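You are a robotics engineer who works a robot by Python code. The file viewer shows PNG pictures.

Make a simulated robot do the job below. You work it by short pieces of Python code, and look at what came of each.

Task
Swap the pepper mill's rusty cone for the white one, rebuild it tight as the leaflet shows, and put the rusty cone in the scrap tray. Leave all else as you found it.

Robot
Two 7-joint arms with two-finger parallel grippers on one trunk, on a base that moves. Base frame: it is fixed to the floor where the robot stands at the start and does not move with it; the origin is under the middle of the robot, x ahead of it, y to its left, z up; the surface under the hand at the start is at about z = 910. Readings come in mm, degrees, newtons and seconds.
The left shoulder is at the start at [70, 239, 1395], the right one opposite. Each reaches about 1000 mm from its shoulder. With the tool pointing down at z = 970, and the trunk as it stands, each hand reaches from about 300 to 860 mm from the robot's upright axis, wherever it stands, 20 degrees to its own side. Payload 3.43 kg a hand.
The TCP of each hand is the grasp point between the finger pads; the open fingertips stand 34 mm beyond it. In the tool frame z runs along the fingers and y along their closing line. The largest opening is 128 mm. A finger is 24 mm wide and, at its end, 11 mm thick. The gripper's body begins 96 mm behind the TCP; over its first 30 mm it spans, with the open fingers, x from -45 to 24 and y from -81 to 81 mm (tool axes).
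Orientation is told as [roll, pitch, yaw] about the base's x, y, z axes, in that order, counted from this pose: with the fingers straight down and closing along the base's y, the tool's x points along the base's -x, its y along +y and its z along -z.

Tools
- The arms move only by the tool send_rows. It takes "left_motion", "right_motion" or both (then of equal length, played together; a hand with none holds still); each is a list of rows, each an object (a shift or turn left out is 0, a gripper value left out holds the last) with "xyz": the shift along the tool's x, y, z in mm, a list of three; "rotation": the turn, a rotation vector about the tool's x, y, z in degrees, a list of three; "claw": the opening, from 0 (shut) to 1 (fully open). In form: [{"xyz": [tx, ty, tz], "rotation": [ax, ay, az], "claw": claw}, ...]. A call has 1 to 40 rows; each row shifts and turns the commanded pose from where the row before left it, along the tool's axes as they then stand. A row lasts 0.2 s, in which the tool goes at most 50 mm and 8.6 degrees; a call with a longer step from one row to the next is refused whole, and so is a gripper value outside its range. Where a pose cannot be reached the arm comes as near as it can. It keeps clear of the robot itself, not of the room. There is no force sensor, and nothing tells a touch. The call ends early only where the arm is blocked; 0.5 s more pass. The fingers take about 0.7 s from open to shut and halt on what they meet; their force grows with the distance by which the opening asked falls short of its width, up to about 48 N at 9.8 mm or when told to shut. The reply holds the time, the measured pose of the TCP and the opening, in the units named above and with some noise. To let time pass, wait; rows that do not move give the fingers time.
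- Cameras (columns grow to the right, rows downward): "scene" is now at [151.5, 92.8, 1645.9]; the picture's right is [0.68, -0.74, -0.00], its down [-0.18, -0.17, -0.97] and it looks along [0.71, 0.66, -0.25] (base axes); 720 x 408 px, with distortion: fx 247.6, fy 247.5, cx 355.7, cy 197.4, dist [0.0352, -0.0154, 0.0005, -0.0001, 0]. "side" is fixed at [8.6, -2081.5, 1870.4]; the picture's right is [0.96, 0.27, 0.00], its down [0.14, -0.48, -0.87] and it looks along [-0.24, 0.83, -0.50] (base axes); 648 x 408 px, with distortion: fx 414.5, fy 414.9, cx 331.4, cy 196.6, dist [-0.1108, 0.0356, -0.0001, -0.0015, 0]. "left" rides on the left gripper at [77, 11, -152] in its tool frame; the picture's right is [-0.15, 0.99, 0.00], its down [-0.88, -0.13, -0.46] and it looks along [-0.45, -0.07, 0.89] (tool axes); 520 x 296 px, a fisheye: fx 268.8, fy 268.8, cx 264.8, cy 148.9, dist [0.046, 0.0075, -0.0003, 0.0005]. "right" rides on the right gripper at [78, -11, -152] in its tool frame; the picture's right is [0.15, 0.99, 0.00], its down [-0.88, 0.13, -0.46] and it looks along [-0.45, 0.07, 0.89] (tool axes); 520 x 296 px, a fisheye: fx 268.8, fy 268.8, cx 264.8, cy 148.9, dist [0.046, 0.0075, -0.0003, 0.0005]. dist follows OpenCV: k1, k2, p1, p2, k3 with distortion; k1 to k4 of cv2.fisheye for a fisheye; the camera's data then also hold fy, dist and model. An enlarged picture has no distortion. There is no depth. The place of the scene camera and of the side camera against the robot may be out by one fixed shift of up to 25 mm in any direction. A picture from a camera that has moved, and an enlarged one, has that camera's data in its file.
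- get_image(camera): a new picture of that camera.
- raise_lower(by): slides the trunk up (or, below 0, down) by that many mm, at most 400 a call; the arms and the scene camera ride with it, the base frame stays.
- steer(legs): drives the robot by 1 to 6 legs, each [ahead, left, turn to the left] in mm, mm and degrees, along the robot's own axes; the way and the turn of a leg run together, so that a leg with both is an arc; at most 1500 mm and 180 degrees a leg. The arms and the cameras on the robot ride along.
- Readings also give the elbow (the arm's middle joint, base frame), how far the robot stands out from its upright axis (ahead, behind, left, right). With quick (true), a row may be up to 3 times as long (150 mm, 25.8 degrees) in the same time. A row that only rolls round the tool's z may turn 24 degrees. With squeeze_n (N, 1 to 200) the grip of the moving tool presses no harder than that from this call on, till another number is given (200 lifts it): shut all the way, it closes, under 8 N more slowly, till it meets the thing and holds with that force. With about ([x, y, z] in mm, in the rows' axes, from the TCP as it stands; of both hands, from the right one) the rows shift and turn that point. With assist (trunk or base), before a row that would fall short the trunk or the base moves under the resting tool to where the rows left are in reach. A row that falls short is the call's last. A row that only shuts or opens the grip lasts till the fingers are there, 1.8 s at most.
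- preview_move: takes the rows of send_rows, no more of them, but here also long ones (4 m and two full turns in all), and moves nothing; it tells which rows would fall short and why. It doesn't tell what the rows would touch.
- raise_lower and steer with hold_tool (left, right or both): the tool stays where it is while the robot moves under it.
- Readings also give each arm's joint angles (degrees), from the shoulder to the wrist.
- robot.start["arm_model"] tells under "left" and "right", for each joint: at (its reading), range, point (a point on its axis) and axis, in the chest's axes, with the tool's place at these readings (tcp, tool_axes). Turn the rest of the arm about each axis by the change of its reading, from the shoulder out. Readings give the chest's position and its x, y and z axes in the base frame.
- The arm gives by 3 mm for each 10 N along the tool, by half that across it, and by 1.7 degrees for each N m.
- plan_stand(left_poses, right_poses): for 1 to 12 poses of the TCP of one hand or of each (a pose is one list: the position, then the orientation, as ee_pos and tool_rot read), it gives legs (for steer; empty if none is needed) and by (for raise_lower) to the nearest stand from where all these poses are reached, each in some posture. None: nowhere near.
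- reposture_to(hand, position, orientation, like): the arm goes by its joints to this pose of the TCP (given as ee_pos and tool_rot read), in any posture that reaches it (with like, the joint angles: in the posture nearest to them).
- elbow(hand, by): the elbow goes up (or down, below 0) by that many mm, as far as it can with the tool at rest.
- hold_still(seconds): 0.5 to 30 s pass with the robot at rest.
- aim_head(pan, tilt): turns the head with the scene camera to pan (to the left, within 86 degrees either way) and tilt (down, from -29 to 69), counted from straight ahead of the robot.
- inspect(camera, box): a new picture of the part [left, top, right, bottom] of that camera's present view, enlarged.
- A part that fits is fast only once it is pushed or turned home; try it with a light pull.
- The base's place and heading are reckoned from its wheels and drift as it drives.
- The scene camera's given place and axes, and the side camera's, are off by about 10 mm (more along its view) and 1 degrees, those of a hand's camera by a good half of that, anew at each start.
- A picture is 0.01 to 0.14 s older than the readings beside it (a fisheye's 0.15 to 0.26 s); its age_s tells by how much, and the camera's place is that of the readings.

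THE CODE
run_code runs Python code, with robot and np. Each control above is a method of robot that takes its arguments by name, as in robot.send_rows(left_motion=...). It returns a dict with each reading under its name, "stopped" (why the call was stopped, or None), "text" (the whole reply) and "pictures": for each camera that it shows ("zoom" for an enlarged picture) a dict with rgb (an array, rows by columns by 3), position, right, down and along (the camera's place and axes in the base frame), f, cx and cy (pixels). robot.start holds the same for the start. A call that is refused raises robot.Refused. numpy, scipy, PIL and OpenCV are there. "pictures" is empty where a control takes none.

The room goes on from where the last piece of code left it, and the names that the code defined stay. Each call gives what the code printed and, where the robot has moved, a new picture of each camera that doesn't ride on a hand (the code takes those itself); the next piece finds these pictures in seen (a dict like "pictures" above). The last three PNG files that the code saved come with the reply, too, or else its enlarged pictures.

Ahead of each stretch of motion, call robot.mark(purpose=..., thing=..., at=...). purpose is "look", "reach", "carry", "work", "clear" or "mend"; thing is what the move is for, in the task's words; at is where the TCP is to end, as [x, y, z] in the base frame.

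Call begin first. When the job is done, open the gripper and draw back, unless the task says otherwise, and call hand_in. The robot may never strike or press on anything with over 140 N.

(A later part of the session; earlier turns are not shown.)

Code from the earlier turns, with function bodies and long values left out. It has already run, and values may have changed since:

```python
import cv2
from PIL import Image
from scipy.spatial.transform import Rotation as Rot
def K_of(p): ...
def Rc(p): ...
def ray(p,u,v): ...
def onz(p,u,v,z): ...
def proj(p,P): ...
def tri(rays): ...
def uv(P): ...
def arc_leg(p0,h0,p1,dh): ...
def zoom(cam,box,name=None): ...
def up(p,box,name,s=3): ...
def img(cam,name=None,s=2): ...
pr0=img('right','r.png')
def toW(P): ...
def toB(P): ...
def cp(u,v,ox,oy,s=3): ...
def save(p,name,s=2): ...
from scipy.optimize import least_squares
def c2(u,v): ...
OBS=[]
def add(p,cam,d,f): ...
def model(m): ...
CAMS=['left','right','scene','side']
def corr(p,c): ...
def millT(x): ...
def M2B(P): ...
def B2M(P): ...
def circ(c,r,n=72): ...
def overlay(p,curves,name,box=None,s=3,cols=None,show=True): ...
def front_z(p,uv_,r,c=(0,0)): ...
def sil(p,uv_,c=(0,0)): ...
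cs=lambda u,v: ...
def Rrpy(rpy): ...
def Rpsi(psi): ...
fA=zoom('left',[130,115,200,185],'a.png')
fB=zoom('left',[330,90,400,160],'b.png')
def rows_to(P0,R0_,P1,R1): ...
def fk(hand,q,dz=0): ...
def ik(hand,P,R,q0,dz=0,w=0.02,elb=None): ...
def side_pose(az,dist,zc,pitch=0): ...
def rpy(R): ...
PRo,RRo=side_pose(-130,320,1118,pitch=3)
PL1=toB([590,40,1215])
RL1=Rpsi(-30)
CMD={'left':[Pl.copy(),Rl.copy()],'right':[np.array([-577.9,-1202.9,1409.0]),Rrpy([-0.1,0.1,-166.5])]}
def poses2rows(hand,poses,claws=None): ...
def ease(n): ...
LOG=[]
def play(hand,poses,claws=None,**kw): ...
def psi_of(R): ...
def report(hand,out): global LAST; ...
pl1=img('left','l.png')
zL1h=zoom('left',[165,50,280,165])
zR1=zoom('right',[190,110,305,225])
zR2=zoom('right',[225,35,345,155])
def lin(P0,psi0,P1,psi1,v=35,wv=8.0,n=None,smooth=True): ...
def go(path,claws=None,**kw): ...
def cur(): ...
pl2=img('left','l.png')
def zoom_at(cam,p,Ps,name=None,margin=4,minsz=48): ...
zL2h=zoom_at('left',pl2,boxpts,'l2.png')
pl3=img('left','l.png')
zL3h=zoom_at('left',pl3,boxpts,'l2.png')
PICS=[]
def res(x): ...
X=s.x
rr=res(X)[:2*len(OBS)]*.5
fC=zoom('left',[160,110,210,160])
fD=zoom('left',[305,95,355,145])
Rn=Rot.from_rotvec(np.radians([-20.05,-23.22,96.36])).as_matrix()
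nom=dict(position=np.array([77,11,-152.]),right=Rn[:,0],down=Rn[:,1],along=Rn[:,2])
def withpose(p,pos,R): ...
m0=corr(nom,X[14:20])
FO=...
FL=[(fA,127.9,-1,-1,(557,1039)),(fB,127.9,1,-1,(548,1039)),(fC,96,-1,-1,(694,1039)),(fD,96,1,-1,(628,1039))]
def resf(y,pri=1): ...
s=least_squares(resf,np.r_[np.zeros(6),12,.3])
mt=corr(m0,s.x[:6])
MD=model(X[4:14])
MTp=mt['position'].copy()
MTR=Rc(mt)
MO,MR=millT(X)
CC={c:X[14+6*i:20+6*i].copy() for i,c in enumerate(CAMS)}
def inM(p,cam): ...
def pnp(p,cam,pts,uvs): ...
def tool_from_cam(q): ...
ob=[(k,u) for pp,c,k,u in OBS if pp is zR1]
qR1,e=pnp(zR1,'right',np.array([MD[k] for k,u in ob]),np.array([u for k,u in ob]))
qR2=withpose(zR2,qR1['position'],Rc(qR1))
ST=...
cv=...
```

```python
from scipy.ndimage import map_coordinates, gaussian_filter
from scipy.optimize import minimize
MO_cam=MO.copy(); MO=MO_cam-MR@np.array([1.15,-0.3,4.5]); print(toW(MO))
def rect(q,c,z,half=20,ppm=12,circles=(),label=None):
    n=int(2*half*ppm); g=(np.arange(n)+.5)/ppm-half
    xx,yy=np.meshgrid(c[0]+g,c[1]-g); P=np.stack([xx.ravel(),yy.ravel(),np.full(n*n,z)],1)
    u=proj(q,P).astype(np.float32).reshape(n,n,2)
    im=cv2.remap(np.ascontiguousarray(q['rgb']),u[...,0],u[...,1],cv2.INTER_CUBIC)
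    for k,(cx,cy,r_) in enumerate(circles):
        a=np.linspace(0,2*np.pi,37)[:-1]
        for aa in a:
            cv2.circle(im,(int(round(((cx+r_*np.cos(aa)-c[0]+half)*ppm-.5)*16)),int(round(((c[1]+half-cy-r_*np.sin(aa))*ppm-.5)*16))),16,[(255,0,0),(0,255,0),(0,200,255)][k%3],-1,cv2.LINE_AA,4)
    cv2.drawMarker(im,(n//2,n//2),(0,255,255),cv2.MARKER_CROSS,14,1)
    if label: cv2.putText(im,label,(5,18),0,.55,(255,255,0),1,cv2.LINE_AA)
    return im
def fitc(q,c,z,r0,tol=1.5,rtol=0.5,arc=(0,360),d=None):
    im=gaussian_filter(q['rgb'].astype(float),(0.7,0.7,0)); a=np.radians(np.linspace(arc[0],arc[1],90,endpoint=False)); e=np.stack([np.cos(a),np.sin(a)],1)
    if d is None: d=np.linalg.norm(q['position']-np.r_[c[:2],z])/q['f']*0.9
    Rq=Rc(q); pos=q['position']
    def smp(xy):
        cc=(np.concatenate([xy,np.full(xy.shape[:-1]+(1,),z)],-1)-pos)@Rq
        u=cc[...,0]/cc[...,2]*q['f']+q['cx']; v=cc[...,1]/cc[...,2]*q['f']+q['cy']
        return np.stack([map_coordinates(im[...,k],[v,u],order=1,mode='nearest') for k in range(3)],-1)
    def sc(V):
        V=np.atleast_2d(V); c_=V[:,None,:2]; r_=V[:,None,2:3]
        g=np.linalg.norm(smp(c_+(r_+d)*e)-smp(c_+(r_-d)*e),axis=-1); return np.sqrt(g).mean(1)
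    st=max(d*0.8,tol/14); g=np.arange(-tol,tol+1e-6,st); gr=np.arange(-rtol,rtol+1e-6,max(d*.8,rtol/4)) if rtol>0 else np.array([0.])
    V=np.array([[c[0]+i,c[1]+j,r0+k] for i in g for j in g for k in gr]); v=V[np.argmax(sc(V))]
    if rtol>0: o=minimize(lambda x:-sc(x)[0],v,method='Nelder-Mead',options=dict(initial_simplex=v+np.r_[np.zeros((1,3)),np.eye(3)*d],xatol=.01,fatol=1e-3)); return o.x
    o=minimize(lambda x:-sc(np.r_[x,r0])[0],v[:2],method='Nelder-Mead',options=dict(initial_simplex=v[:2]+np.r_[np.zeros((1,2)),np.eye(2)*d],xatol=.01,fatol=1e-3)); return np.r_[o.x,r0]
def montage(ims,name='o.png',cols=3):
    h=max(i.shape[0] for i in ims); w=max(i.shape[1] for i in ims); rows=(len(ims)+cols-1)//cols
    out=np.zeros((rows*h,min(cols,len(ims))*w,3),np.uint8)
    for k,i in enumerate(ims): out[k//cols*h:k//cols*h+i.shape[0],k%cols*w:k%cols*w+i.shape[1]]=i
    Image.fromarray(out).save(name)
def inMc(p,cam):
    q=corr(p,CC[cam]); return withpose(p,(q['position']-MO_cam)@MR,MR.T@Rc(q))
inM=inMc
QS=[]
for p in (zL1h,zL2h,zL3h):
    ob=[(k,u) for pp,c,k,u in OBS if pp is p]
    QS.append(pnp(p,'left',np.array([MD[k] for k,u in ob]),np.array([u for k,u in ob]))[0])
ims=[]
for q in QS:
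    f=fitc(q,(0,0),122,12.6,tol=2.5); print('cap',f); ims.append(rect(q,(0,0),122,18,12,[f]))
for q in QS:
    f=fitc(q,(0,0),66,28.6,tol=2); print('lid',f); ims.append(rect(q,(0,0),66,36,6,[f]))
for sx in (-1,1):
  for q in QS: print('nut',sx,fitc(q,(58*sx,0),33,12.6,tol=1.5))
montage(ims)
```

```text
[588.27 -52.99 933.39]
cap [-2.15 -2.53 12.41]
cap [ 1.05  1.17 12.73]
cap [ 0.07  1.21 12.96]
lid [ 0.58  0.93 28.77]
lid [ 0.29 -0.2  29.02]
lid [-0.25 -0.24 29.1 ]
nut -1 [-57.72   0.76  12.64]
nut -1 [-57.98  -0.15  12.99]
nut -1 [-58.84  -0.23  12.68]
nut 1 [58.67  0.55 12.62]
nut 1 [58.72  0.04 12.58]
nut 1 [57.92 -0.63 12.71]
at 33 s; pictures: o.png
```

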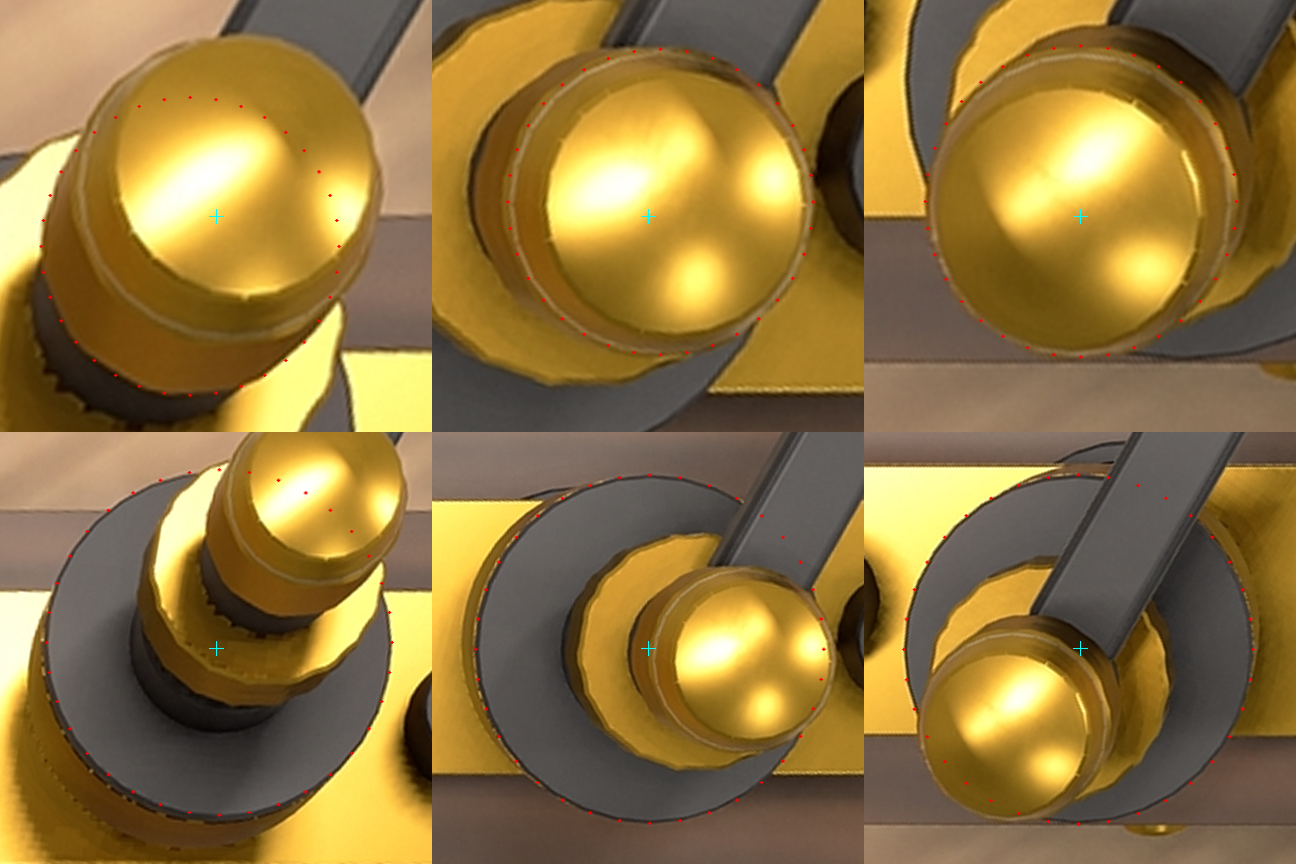

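```python
def cl(w): return w/128.
capc=np.array([0.7,1.2])
robot.mark(purpose="reach",thing="pepper mill's cap nut",at=list(map(float,M2B([*capc,147]))))
path=lin(*cur(),M2B([*capc,147]),-245,v=14)
r=go(path,list(np.linspace(0.72,cl(36),len(path))))
def rz(box,name=None):
    z=zoom('right',box)
    if name: save(z,name)
    return z
def lz(box,name=None):
    z=zoom('left',box)
    if name: save(z,name)
    return z
a=rz([230,25,300,95],'r.png'); b=lz([215,85,305,175],'l.png')
qb=withpose(b,MTp,MTR); print(fitc(qb,(0,0),25,12.6,tol=2.5))
```

```text
t=34.3 W=[ 588.43  -53.88 1080.2 ] M=[  0.64   0.63 146.81] err=[-0.44  0.37 -0.19] rerr=[ 0.1 -0.3  0. ] w=35.9 q=[  84.    8.  -94.   88.   84.  -86. -165.]
["left joints allow a turn about the tool's z of: [0.0, -340.0]"]
[ 0.06 -0.81 12.9 ]
at 34 s; pictures: scene, side, r.png, l.png
```

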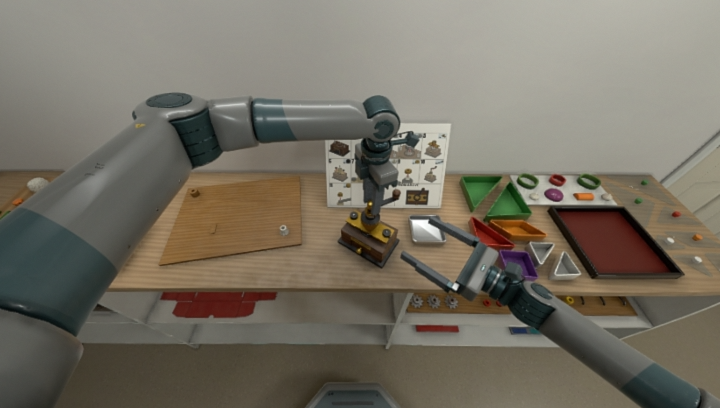

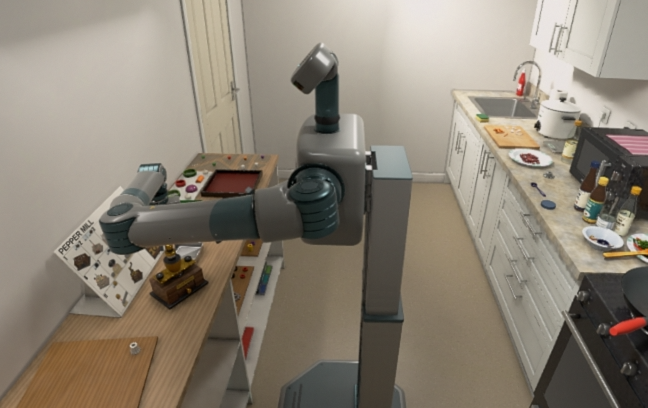

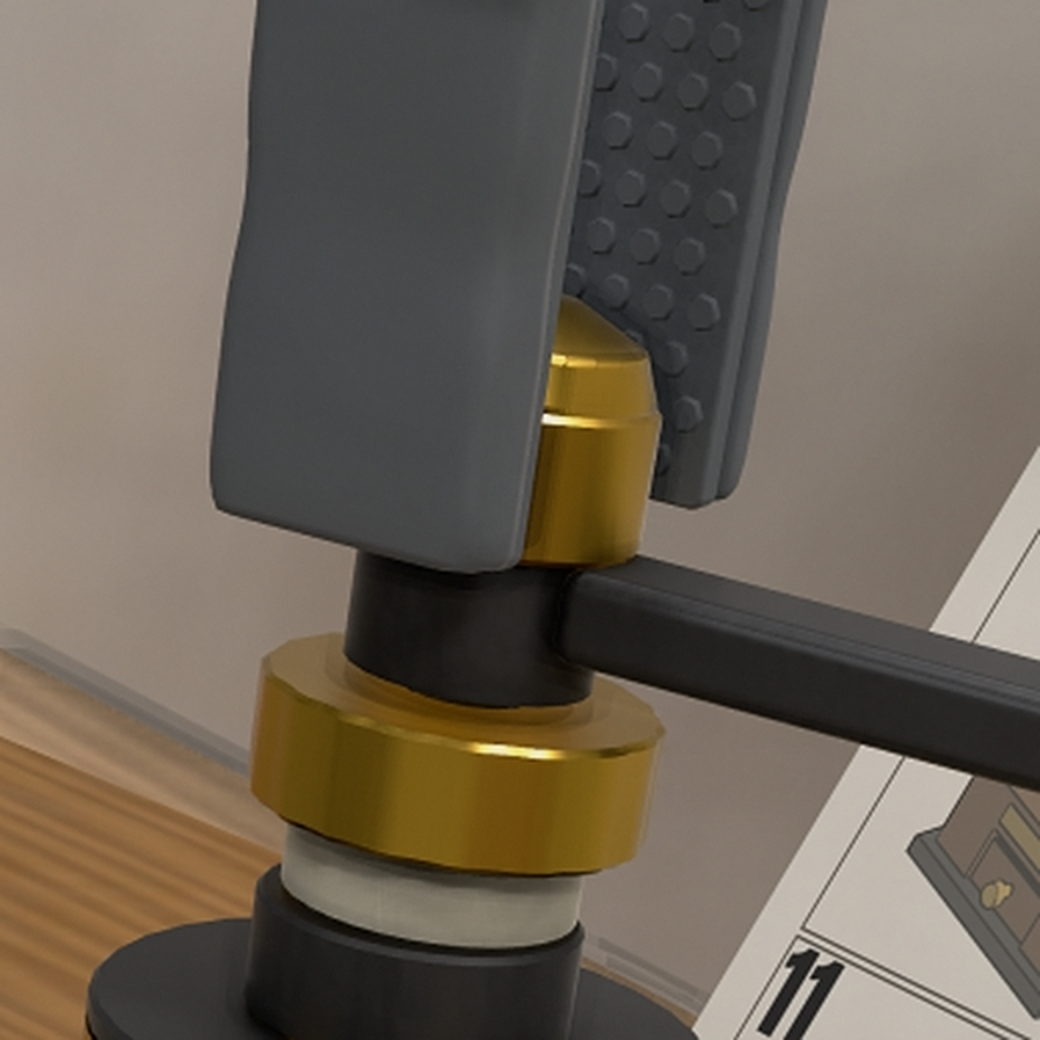

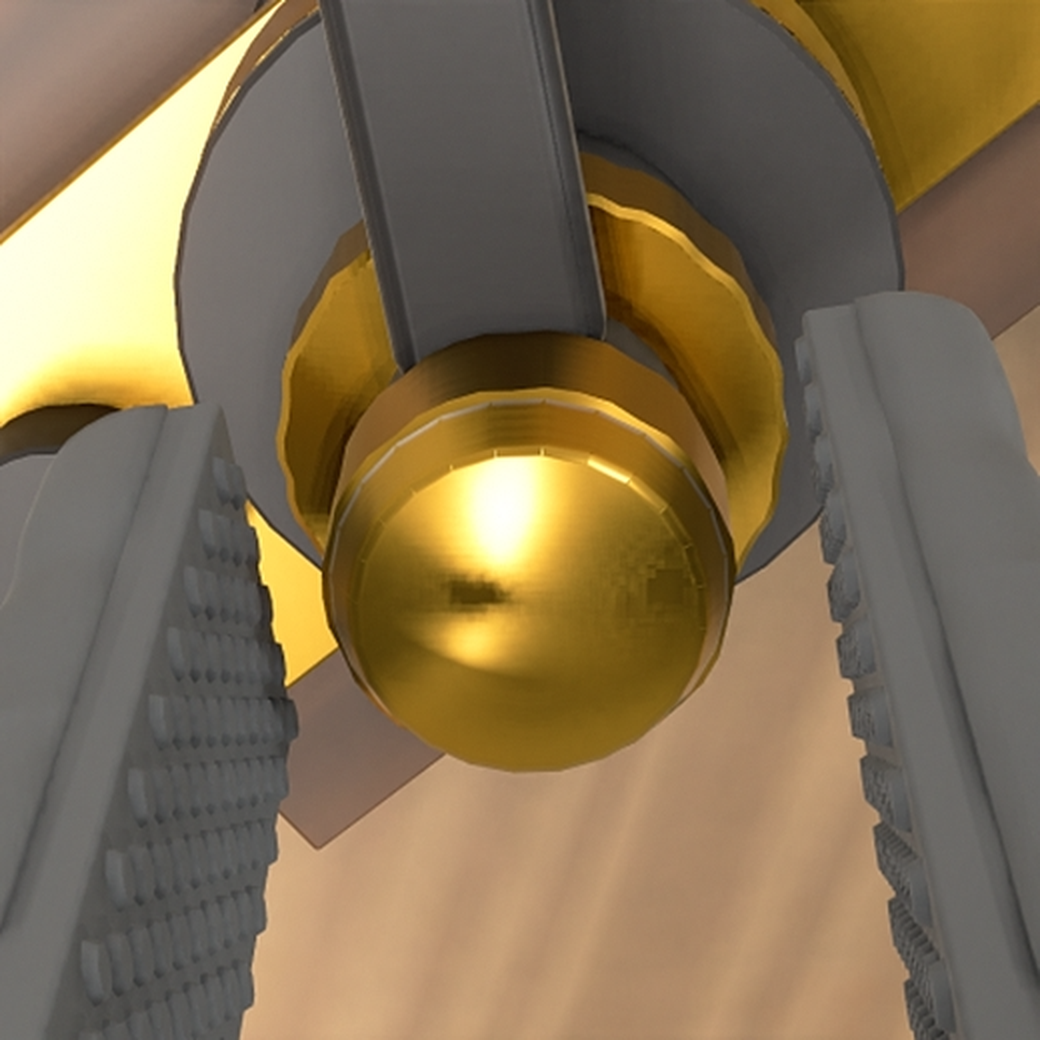

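```python
def toolshift(d): return CMD['left'][0]+CMD['left'][1]@np.array(d,float)
ref_r=rz([190,30,350,190])
robot.mark(purpose="work",thing="pepper mill's cap nut",at=list(map(float,M2B([*capc,147]))))
P0=toolshift([0,-0.7,0])
r=go([(P0,-245),(P0,-245),(P0,-235),(P0,-225),(P0,-215)],[None,0,None,None,None])
a=rz([190,30,350,190],'r.png'); pl=img('left','l.png')
```

```text
t=36.0 W=[ 589.91  -53.72 1080.2 ] M=[ -0.31   1.77 146.81] err=[ 0.4   0.23 -0.19] rerr=[-0.3 -0.2  0.1] w=24.1 q=[  83.    8.  -93.   88.   84.  -86. -135.]
["left joints allow a turn about the tool's z of: [30.0, -310.0]"]
at 36 s; pictures: scene, side, r.png, l.png
```

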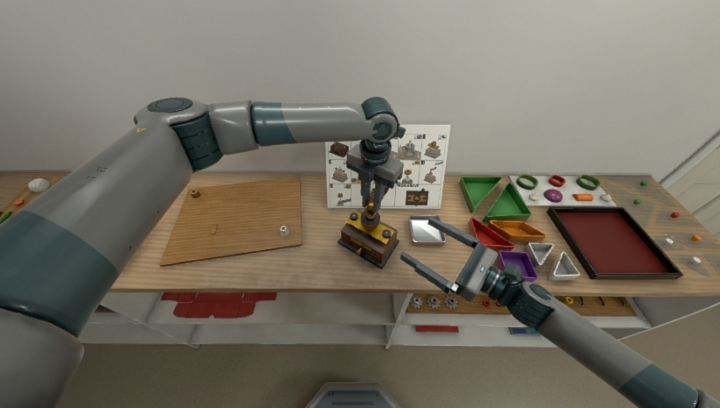

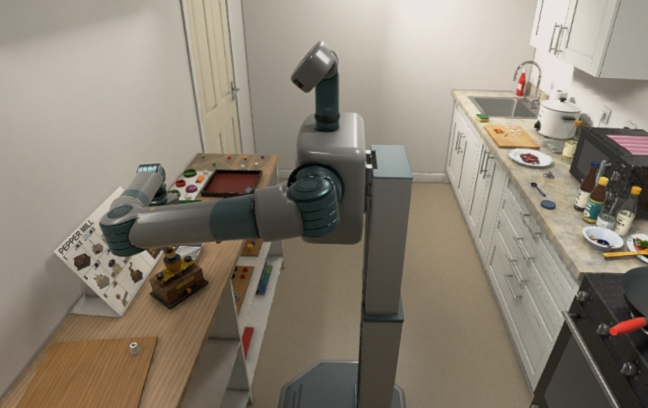

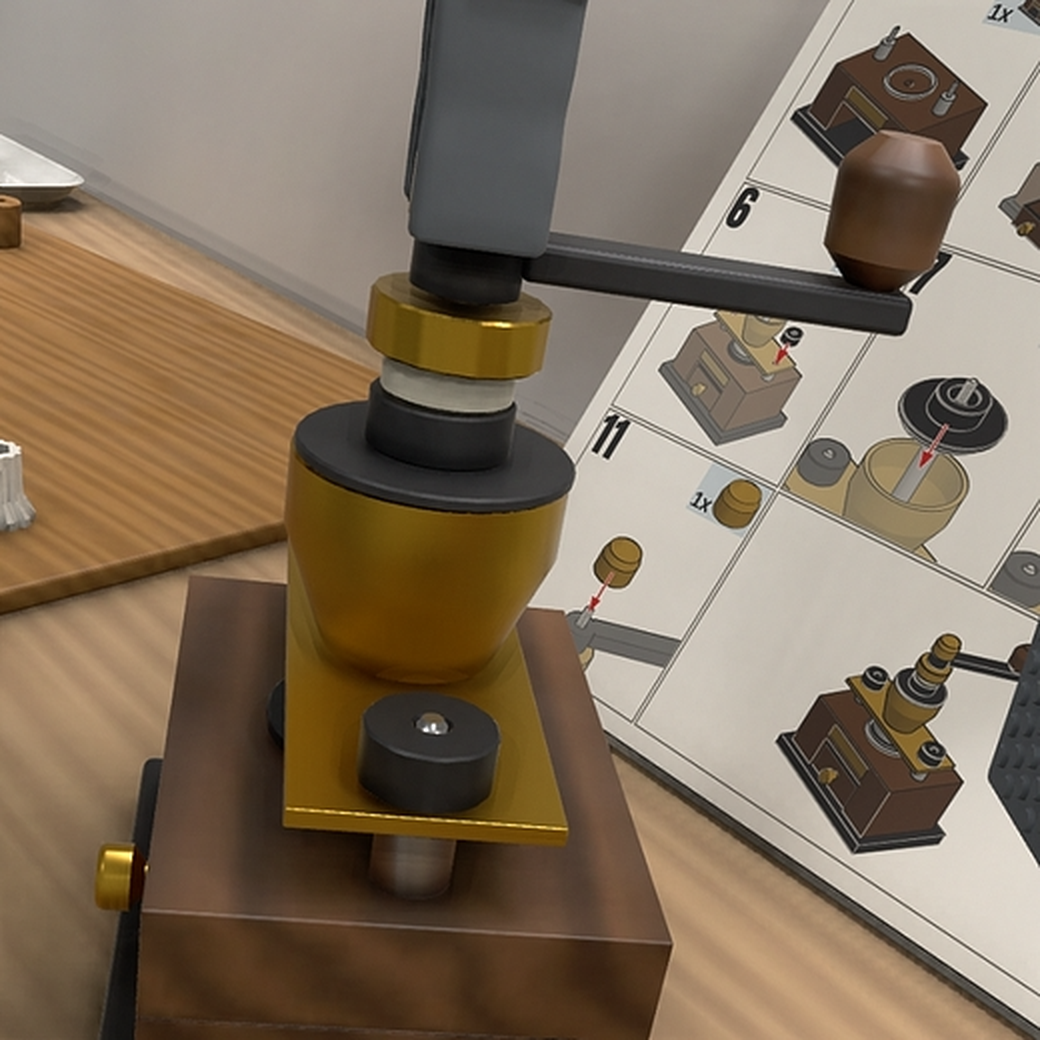

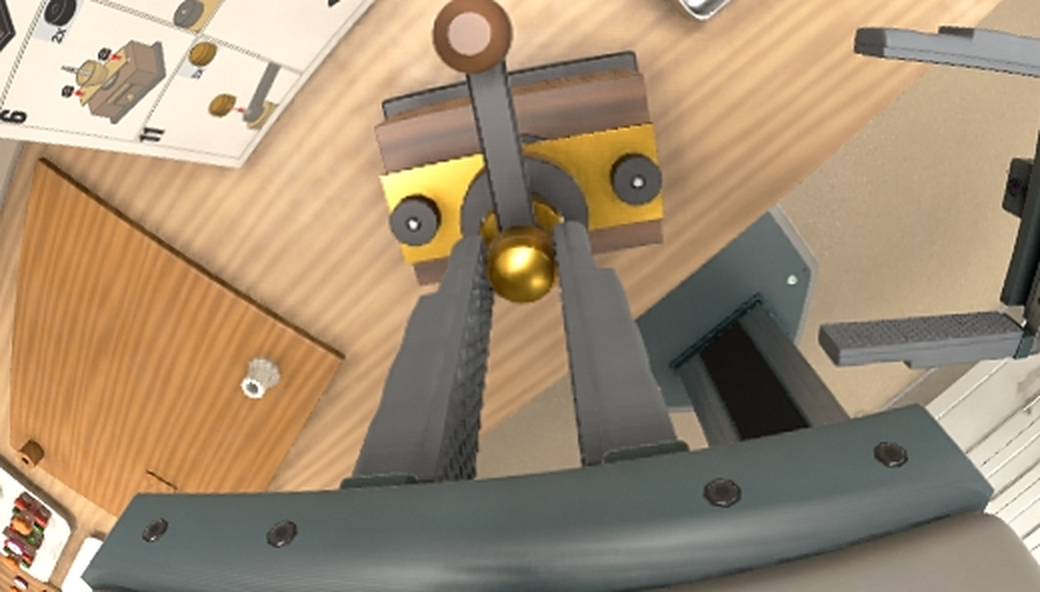

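```python
a=rz([335,25,395,85],'a.png'); b=rz([365,40,435,110],'b.png'); c=rz([335,85,415,165],'c.png')
```

```text
at 36 s; pictures: a.png, b.png, c.png
```

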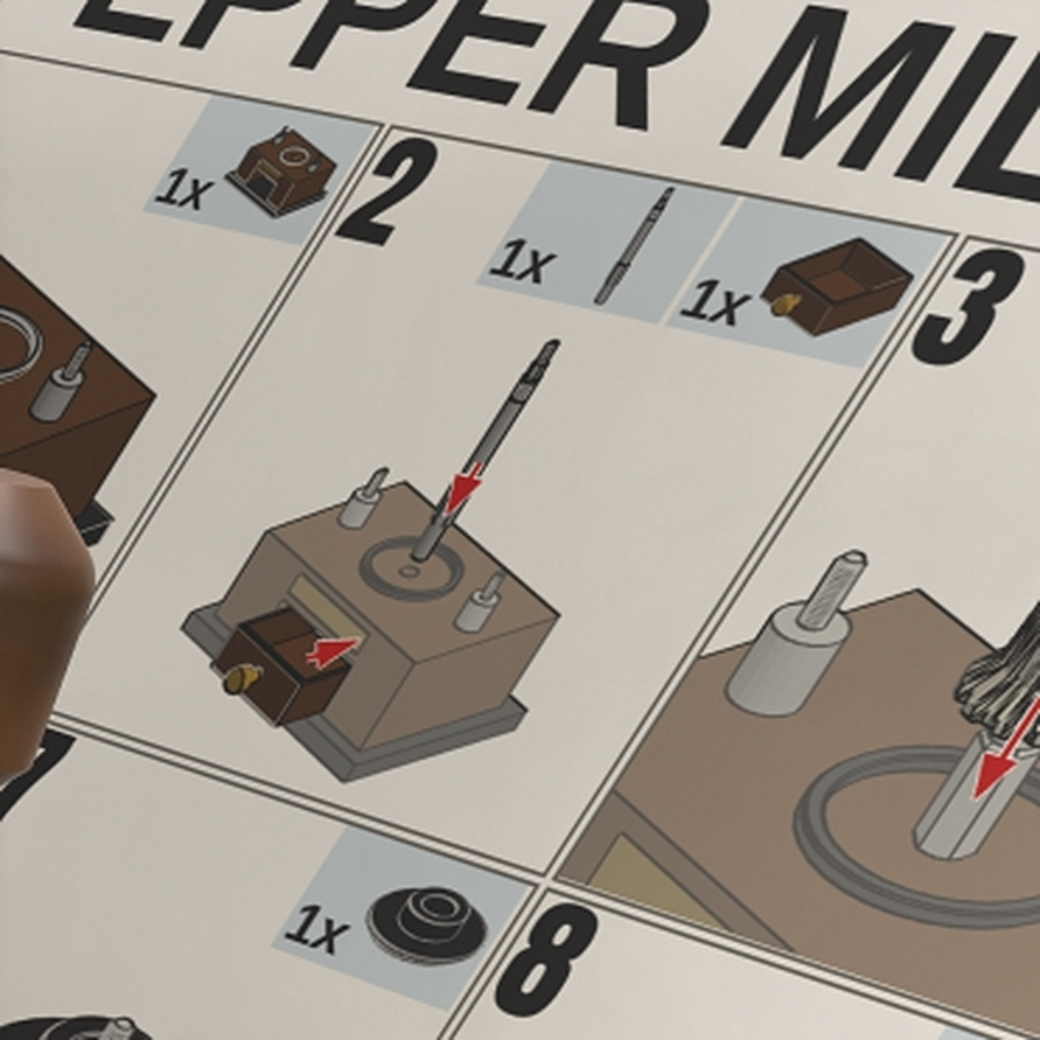

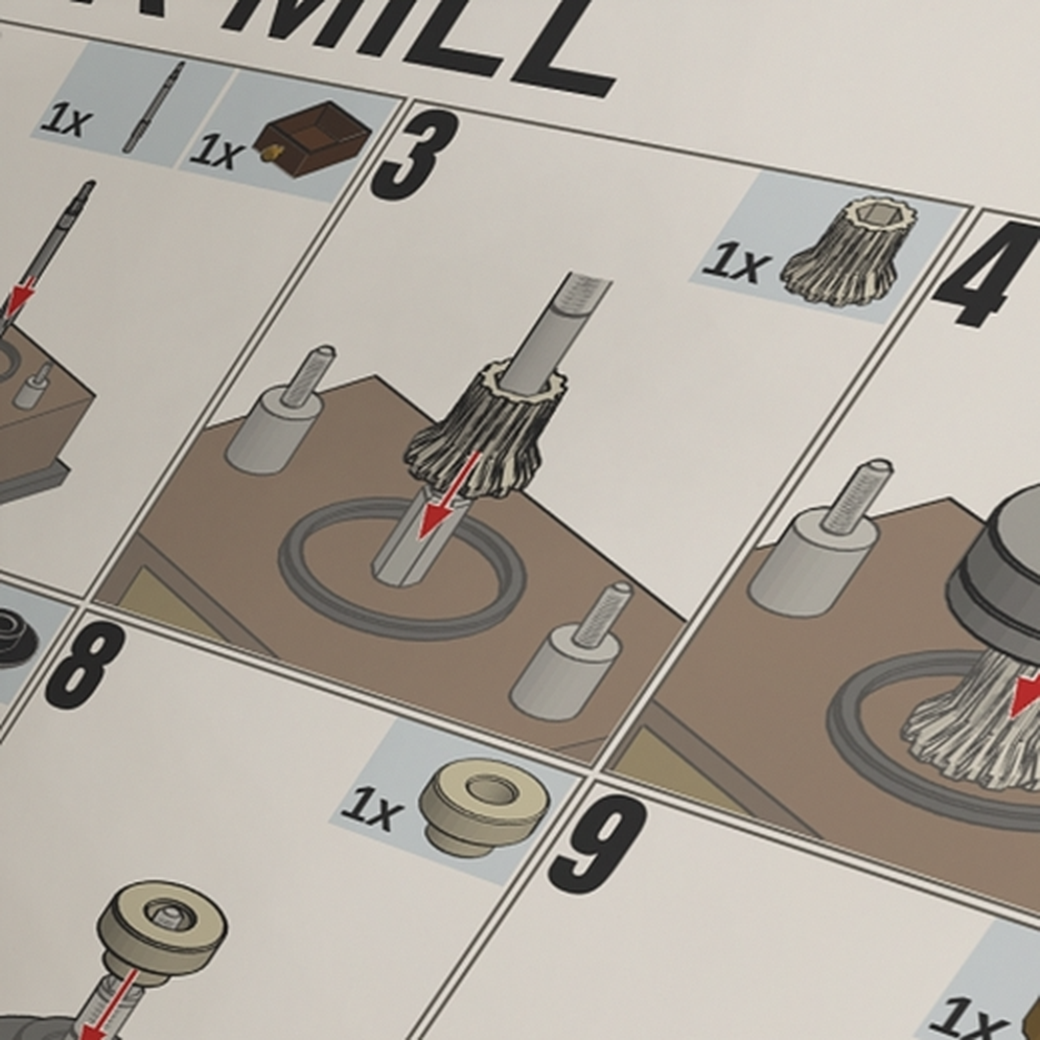

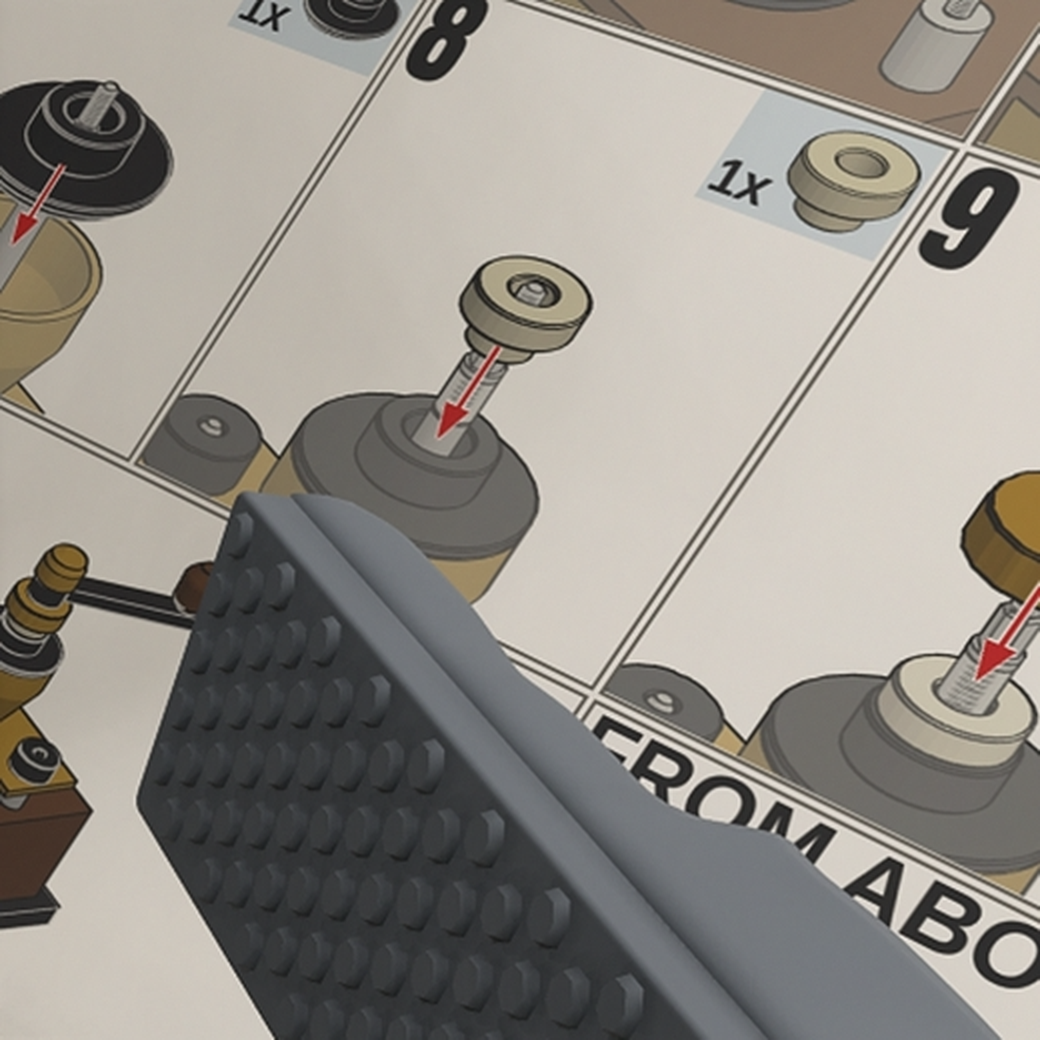

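```python
gA=rz([135,80,205,150],'a.png'); gB=rz([325,105,395,175],'b.png')
pl=img('left'); zk=lz([175,0,340,165],'l.png'); zr_=rz([190,30,350,190])
```

```text
at 36 s; pictures: a.png, b.png, l.png
```

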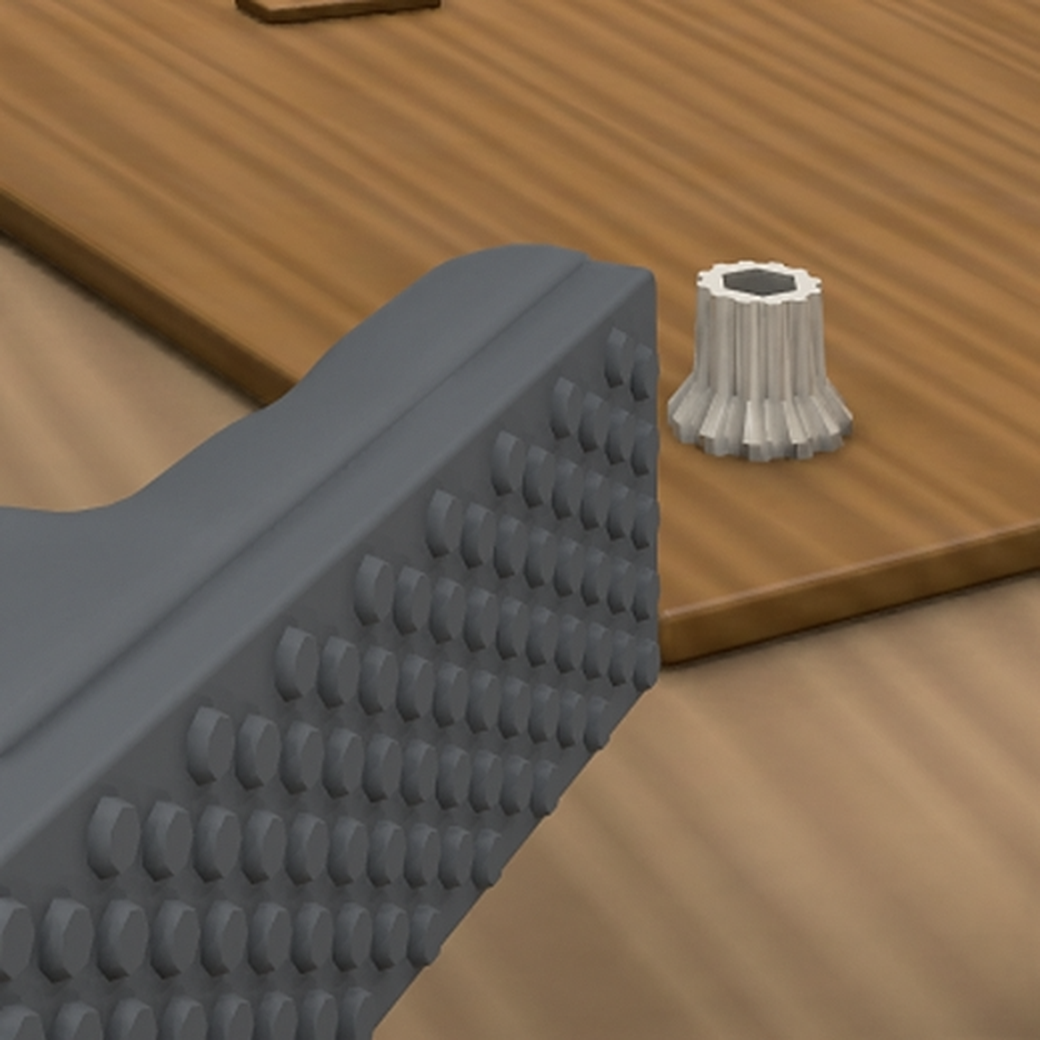

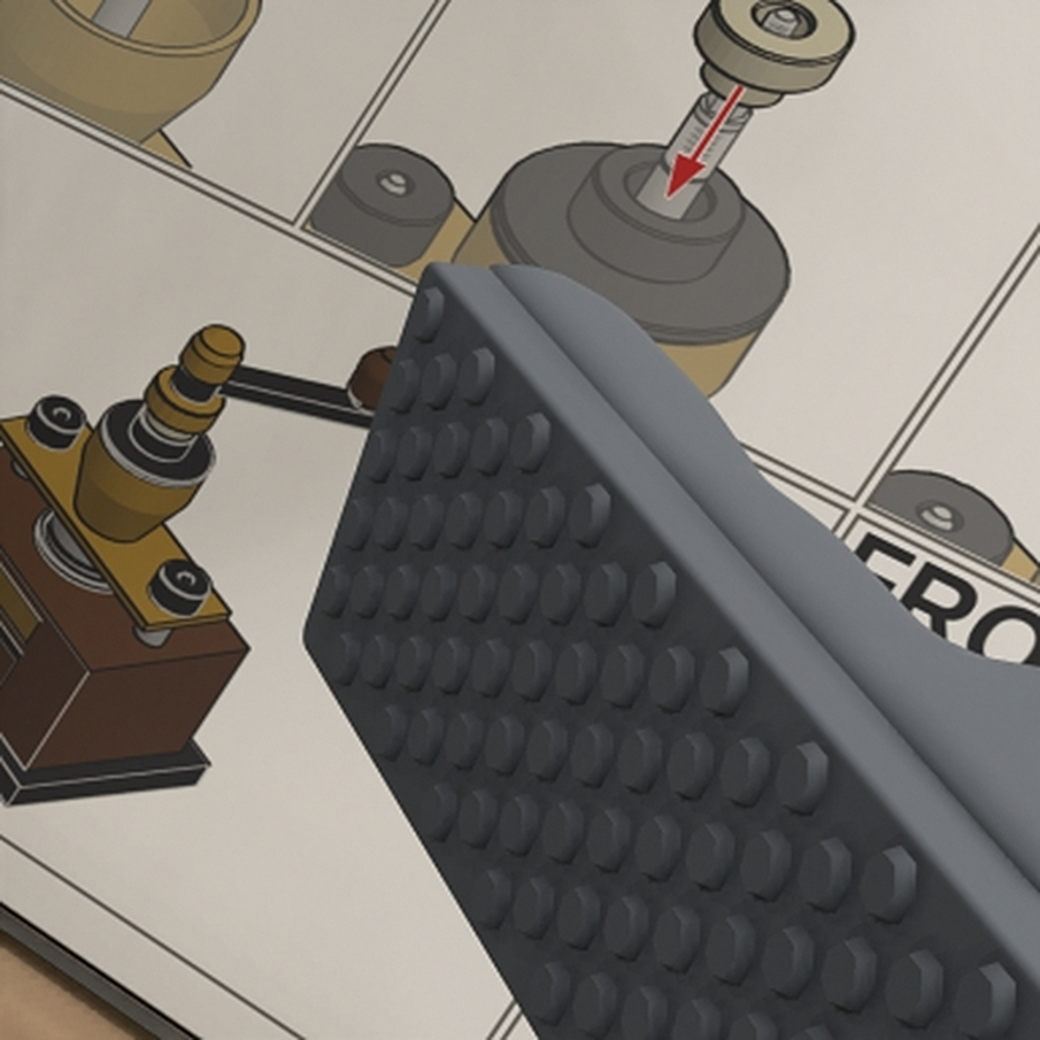

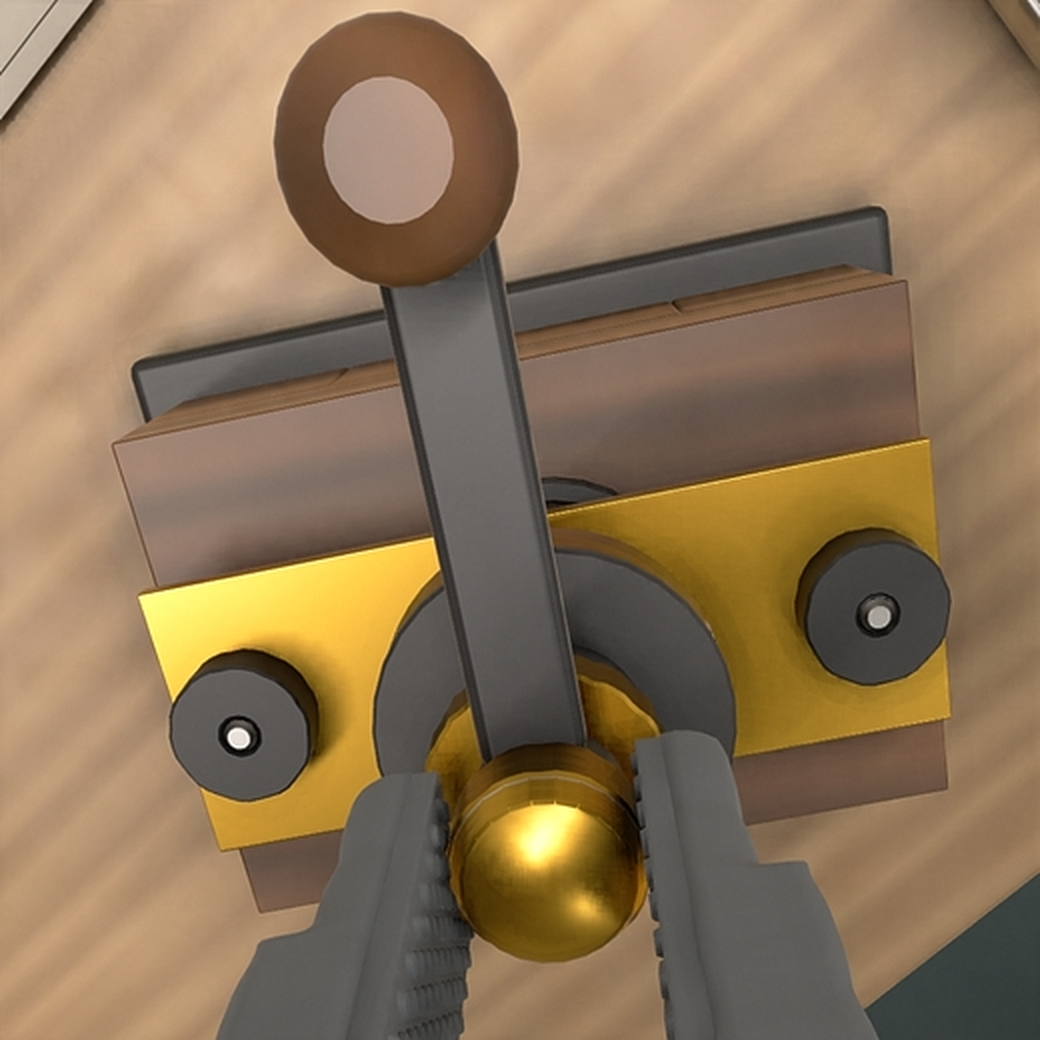

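```python
def pnp2(p,cam,d):
    return pnp(p,cam,np.array([MD[k] for k in d]),np.array([c2(*d[k]) for k in d]))
qk,e=pnp2(zk,'left',dict(studL=(239,738),studR=(878,616),plBL=(138,595),plFL=(221,852),plBR=(929,440),plFR=(951,717),boxBL=(112,443),boxFL=(259,913),boxFR=(947,789),boxBR=(907,281)))
P,R=tool_from_cam(qk); print(e,P,rpy(R),B2M(CMD['left'][0]),rpy(MR.T@CMD['left'][1]))
qr_,e=pnp2(zr_,'right',dict(studR=(431,717),plFR=(284,807),plBR=(568,828),boxFR=(141,910),boxBR=(673,943),boxFL=(189,576),boxBL=(564,610))); print(e,qr_['position'])
KN,e=tri([ray(qk,*c2(388,150)),ray(qr_,*c2(910,137))]); print('knob top',KN,e,np.hypot(*KN[:2]),np.degrees(np.arctan2(KN[1],KN[0])))
# right mount
Rn=np.array([[0.15,0.99,0],[-0.88,0.13,-0.46],[-0.45,0.07,0.89]]).T
Rn=Rrpy([-0.1,0.1,-166.5]).T@Rc(pr0); print(Rn)
nomR=withpose({},[78,-11,-152],Rn); m0=corr(nomR,X[20:26]); print(m0['position'])
FO=[(gA,128.3,-1,(656,269),(660,672)),(gB,128.3,1,(429,262),(302,640))]
def resf(y):
    m=corr(m0,y[:6]); hw,dl=11.9,0.55; out=[]
    for p,w,sg,a,b in FO:
        q=withpose(p,m['position'],Rc(m))
        out+=list(((proj(q,[[hw,sg*(w/2+dl),34],[-hw,sg*(w/2+dl),34]])-np.array([c2(*a),c2(*b)]))/0.8).ravel())
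    return np.r_[out,y[:3]/3,y[3:6]/0.15]
s=least_squares(resf,np.zeros(6)); print(s.x,s.fun); mtr=corr(m0,s.x); MTpR=mtr['position'].copy(); MTRR=Rc(mtr); print(MTpR)
def rtool(q):
    R=Rc(q)@MTRR.T; return q['position']-R@MTpR,R
P,R=rtool(qr_); print('right vis',P,'cmd',B2M(CMD['right'][0]),Rot.from_matrix((MR.T@CMD['right'][1]).T@R).as_rotvec(degrees=True))
RERR=P-B2M(CMD['right'][0]); print(RERR)
```

```text
0.3176180627895673 [ -0.68   1.44 146.02] [  0.2   -0.23 -91.8 ] [  0.1    1.56 147.  ] [  0.     0.   -91.05]
0.2473452282478579 [314.85 -35.74 172.98]
knob top [ -0.16  82.6  137.26] [np.float64(0.2377485084605792), np.float64(0.23774850846058285)] 82.59918567502916 90.11014168994086
[[ 0.15 -0.88 -0.45]
 [ 0.99  0.13  0.07]
 [-0.   -0.46  0.89]]
[  73.14  -10.93 -147.25]
[ 0.22  0.67  3.21 -0.16 -0.08 -0.18] [ 0.98 -2.32 -0.24  2.98  0.25 -2.   -1.07  1.58  0.07  0.22  1.07 -1.07 -0.52 -1.22]
[  71.11  -10.41 -144.71]
right vis [175.36 -10.03  95.61] cmd [174.04 -10.49  98.76] [-0.36  0.52  0.36]
[ 1.32  0.46 -3.15]
at 36 s; pictures: none, as the robot has not moved
```

```python
def bez(Pa,Pm,Pb,n): return [(1-s)**2*Pa+2*s*(1-s)*Pm+s*s*Pb for s in ease(n)]
RRm=MR.T@RRo
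def r_at(Pm_,zt=22,R=None):
    R=RRm if R is None else R
    return M2B(np.array(Pm_,float)-R[:,2]*zt-RERR)
Pk=r_at([-0.2,82.4,124.5],22)
Pa=CMD['right'][0]; ps=bez(Pa,M2B([150,68,133]),Pk,10)
poses=[(p,RRo) for p in ps]; cw=list(np.clip(np.linspace(0.85,-0.3,10),cl(46),1))
print(robot.preview_move(right_motion=poses2rows('right',poses,cw))['text'])
robot.mark(purpose="reach",thing="pepper mill's crank",at=list(map(float,Pk)))
r=play('right',poses,cw)
pr=img('right','r.png'); zk2=lz([175,0,340,165],'l.png')
```

```text
every row is in reach
t=39.1 W=[ 642.14 -115.53 1062.4 ] M=[ 21.79  79.62 129.01] err=[-0.82 -1.21  0.21] rerr=[ 0.   -0.2   0.18] w=46.4 q=[ 27.  44. -52. 104. 133.  -4.  95.]
["right joints allow a turn about the tool's z of: [100.0, -290.0]"]
at 39 s; pictures: scene, side, r.png, l.png
```

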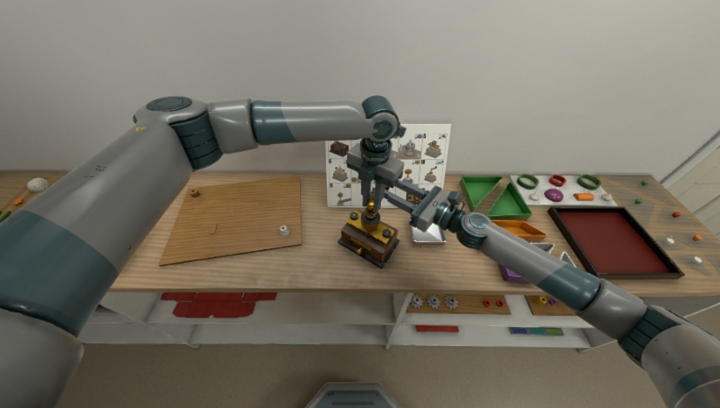

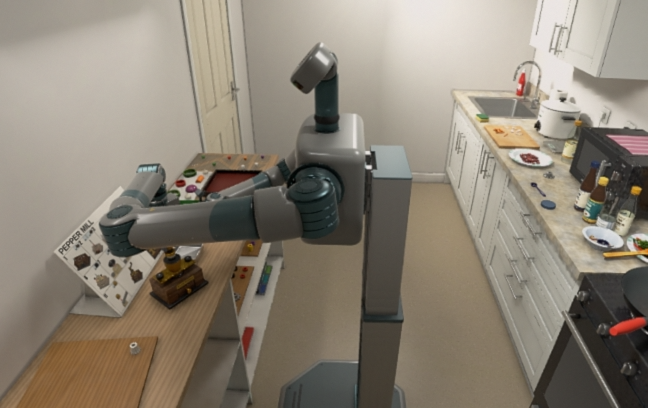

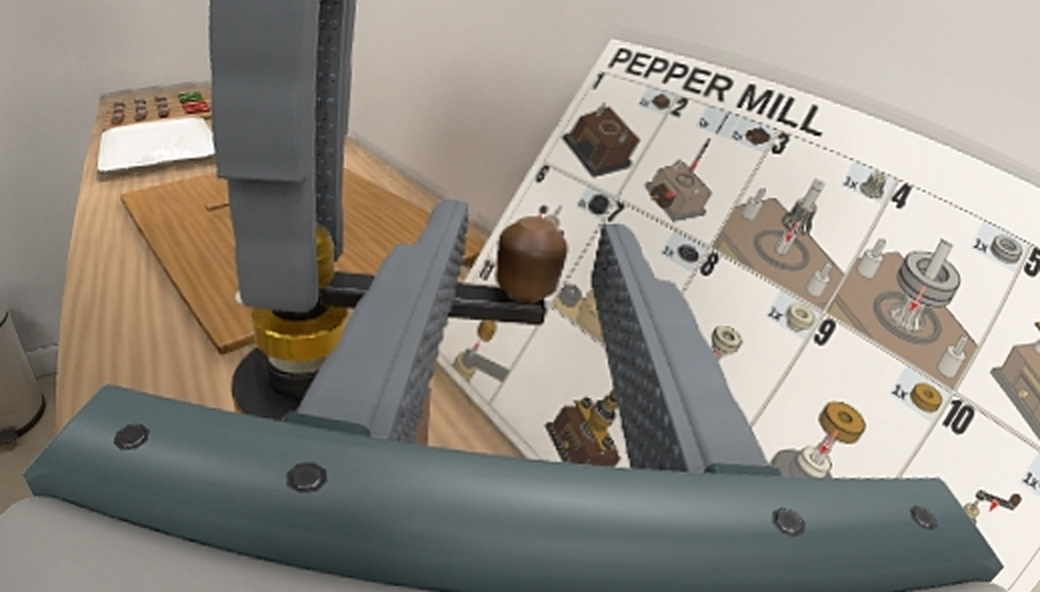

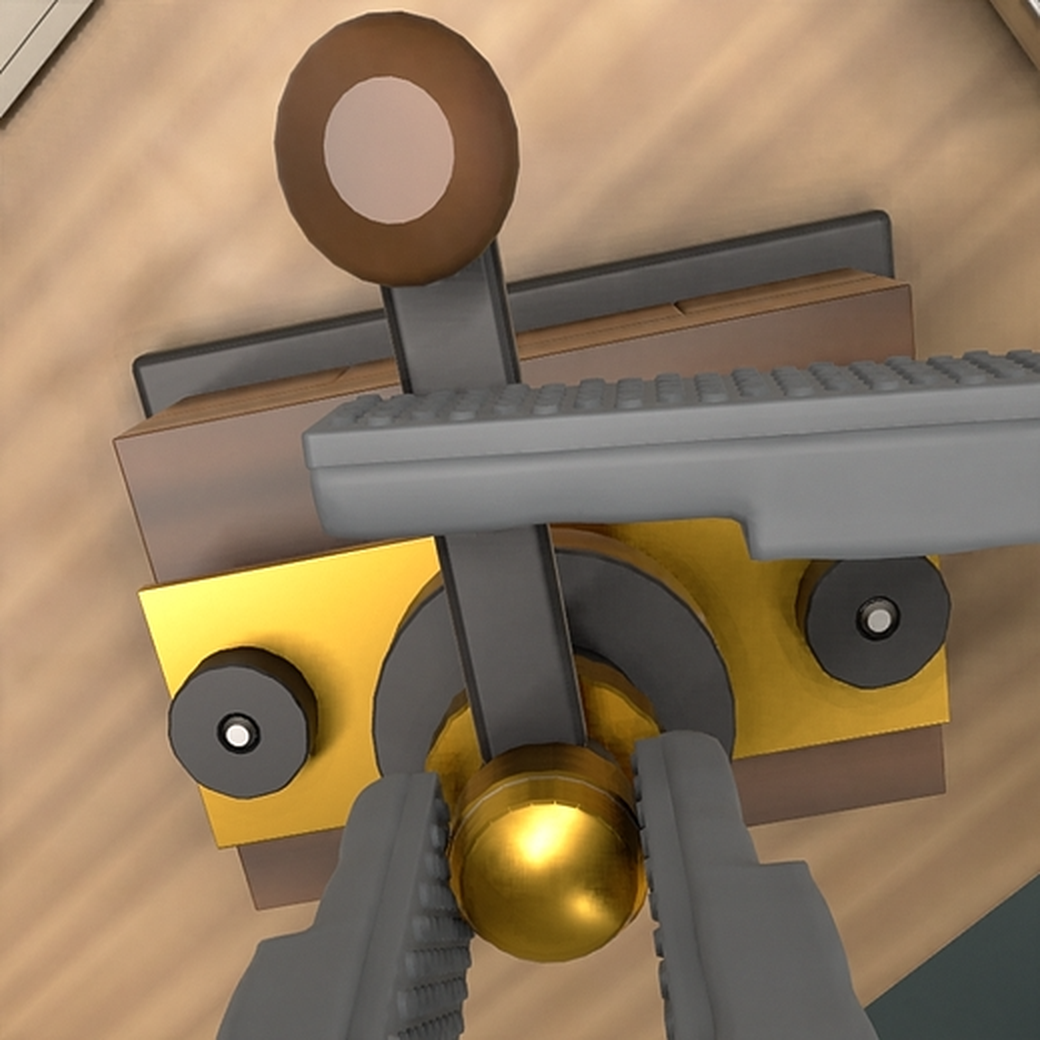

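```python
q=withpose(pr,MTpR,MTRR)
a=onz(q,*c2(497,258),22); b=onz(q,*c2(567,262),22); print(a,b)
dy=(a[1]+b[1])/2
Pk2=CMD['right'][0]+CMD['right'][1]@np.array([0,np.clip(dy,-2,2),0])
robot.mark(purpose="work",thing="pepper mill's cap nut",at=list(map(float,CMD['left'][0])))
r=play('right',[(Pk2,RRo),(Pk2,RRo)],[None,0])
refcap=lz([215,85,305,175])
def turn(to,dz=0,step=20,claw=None,**kw):
    P,a=cur(); n=int(np.ceil(abs(to-a)/step)); 
    return go([(P+np.array([0,0,dz])*s,a+(to-a)*s) for s in np.linspace(0,1,n+1)[1:]],**kw)
r=turn(-125,step=10)
pr=img('right','r.png'); a=rz([110,95,200,185],'r2.png'); pl=img('left','l.png')
```

```text
[ -2.11 -11.75  22.  ] [ 0.07 11.89 22.  ]
t=39.8 W=[ 642.04 -115.1  1062.3 ] M=[ 21.48  79.29 128.91] err=[-0.98 -0.73  0.11] rerr=[-0.19 -0.09  0.21] w=21.8 q=[ 27.  44. -52. 104. 133.  -4.  95.]
["right joints allow a turn about the tool's z of: [100.0, -290.0]"]
t=42.2 W=[ 589.41  -55.35 1079.8 ] M=[  1.32   2.27 146.41] err=[-0.09 -1.4  -0.59] rerr=[0.3 0.3 0.1] w=23.0 q=[ 81.   8. -89.  88.  81. -90. -45.]
["left joints allow a turn about the tool's z of: [120.0, -220.0]"]
at 42 s; pictures: scene, side, r.png, r2.png, l.png
```

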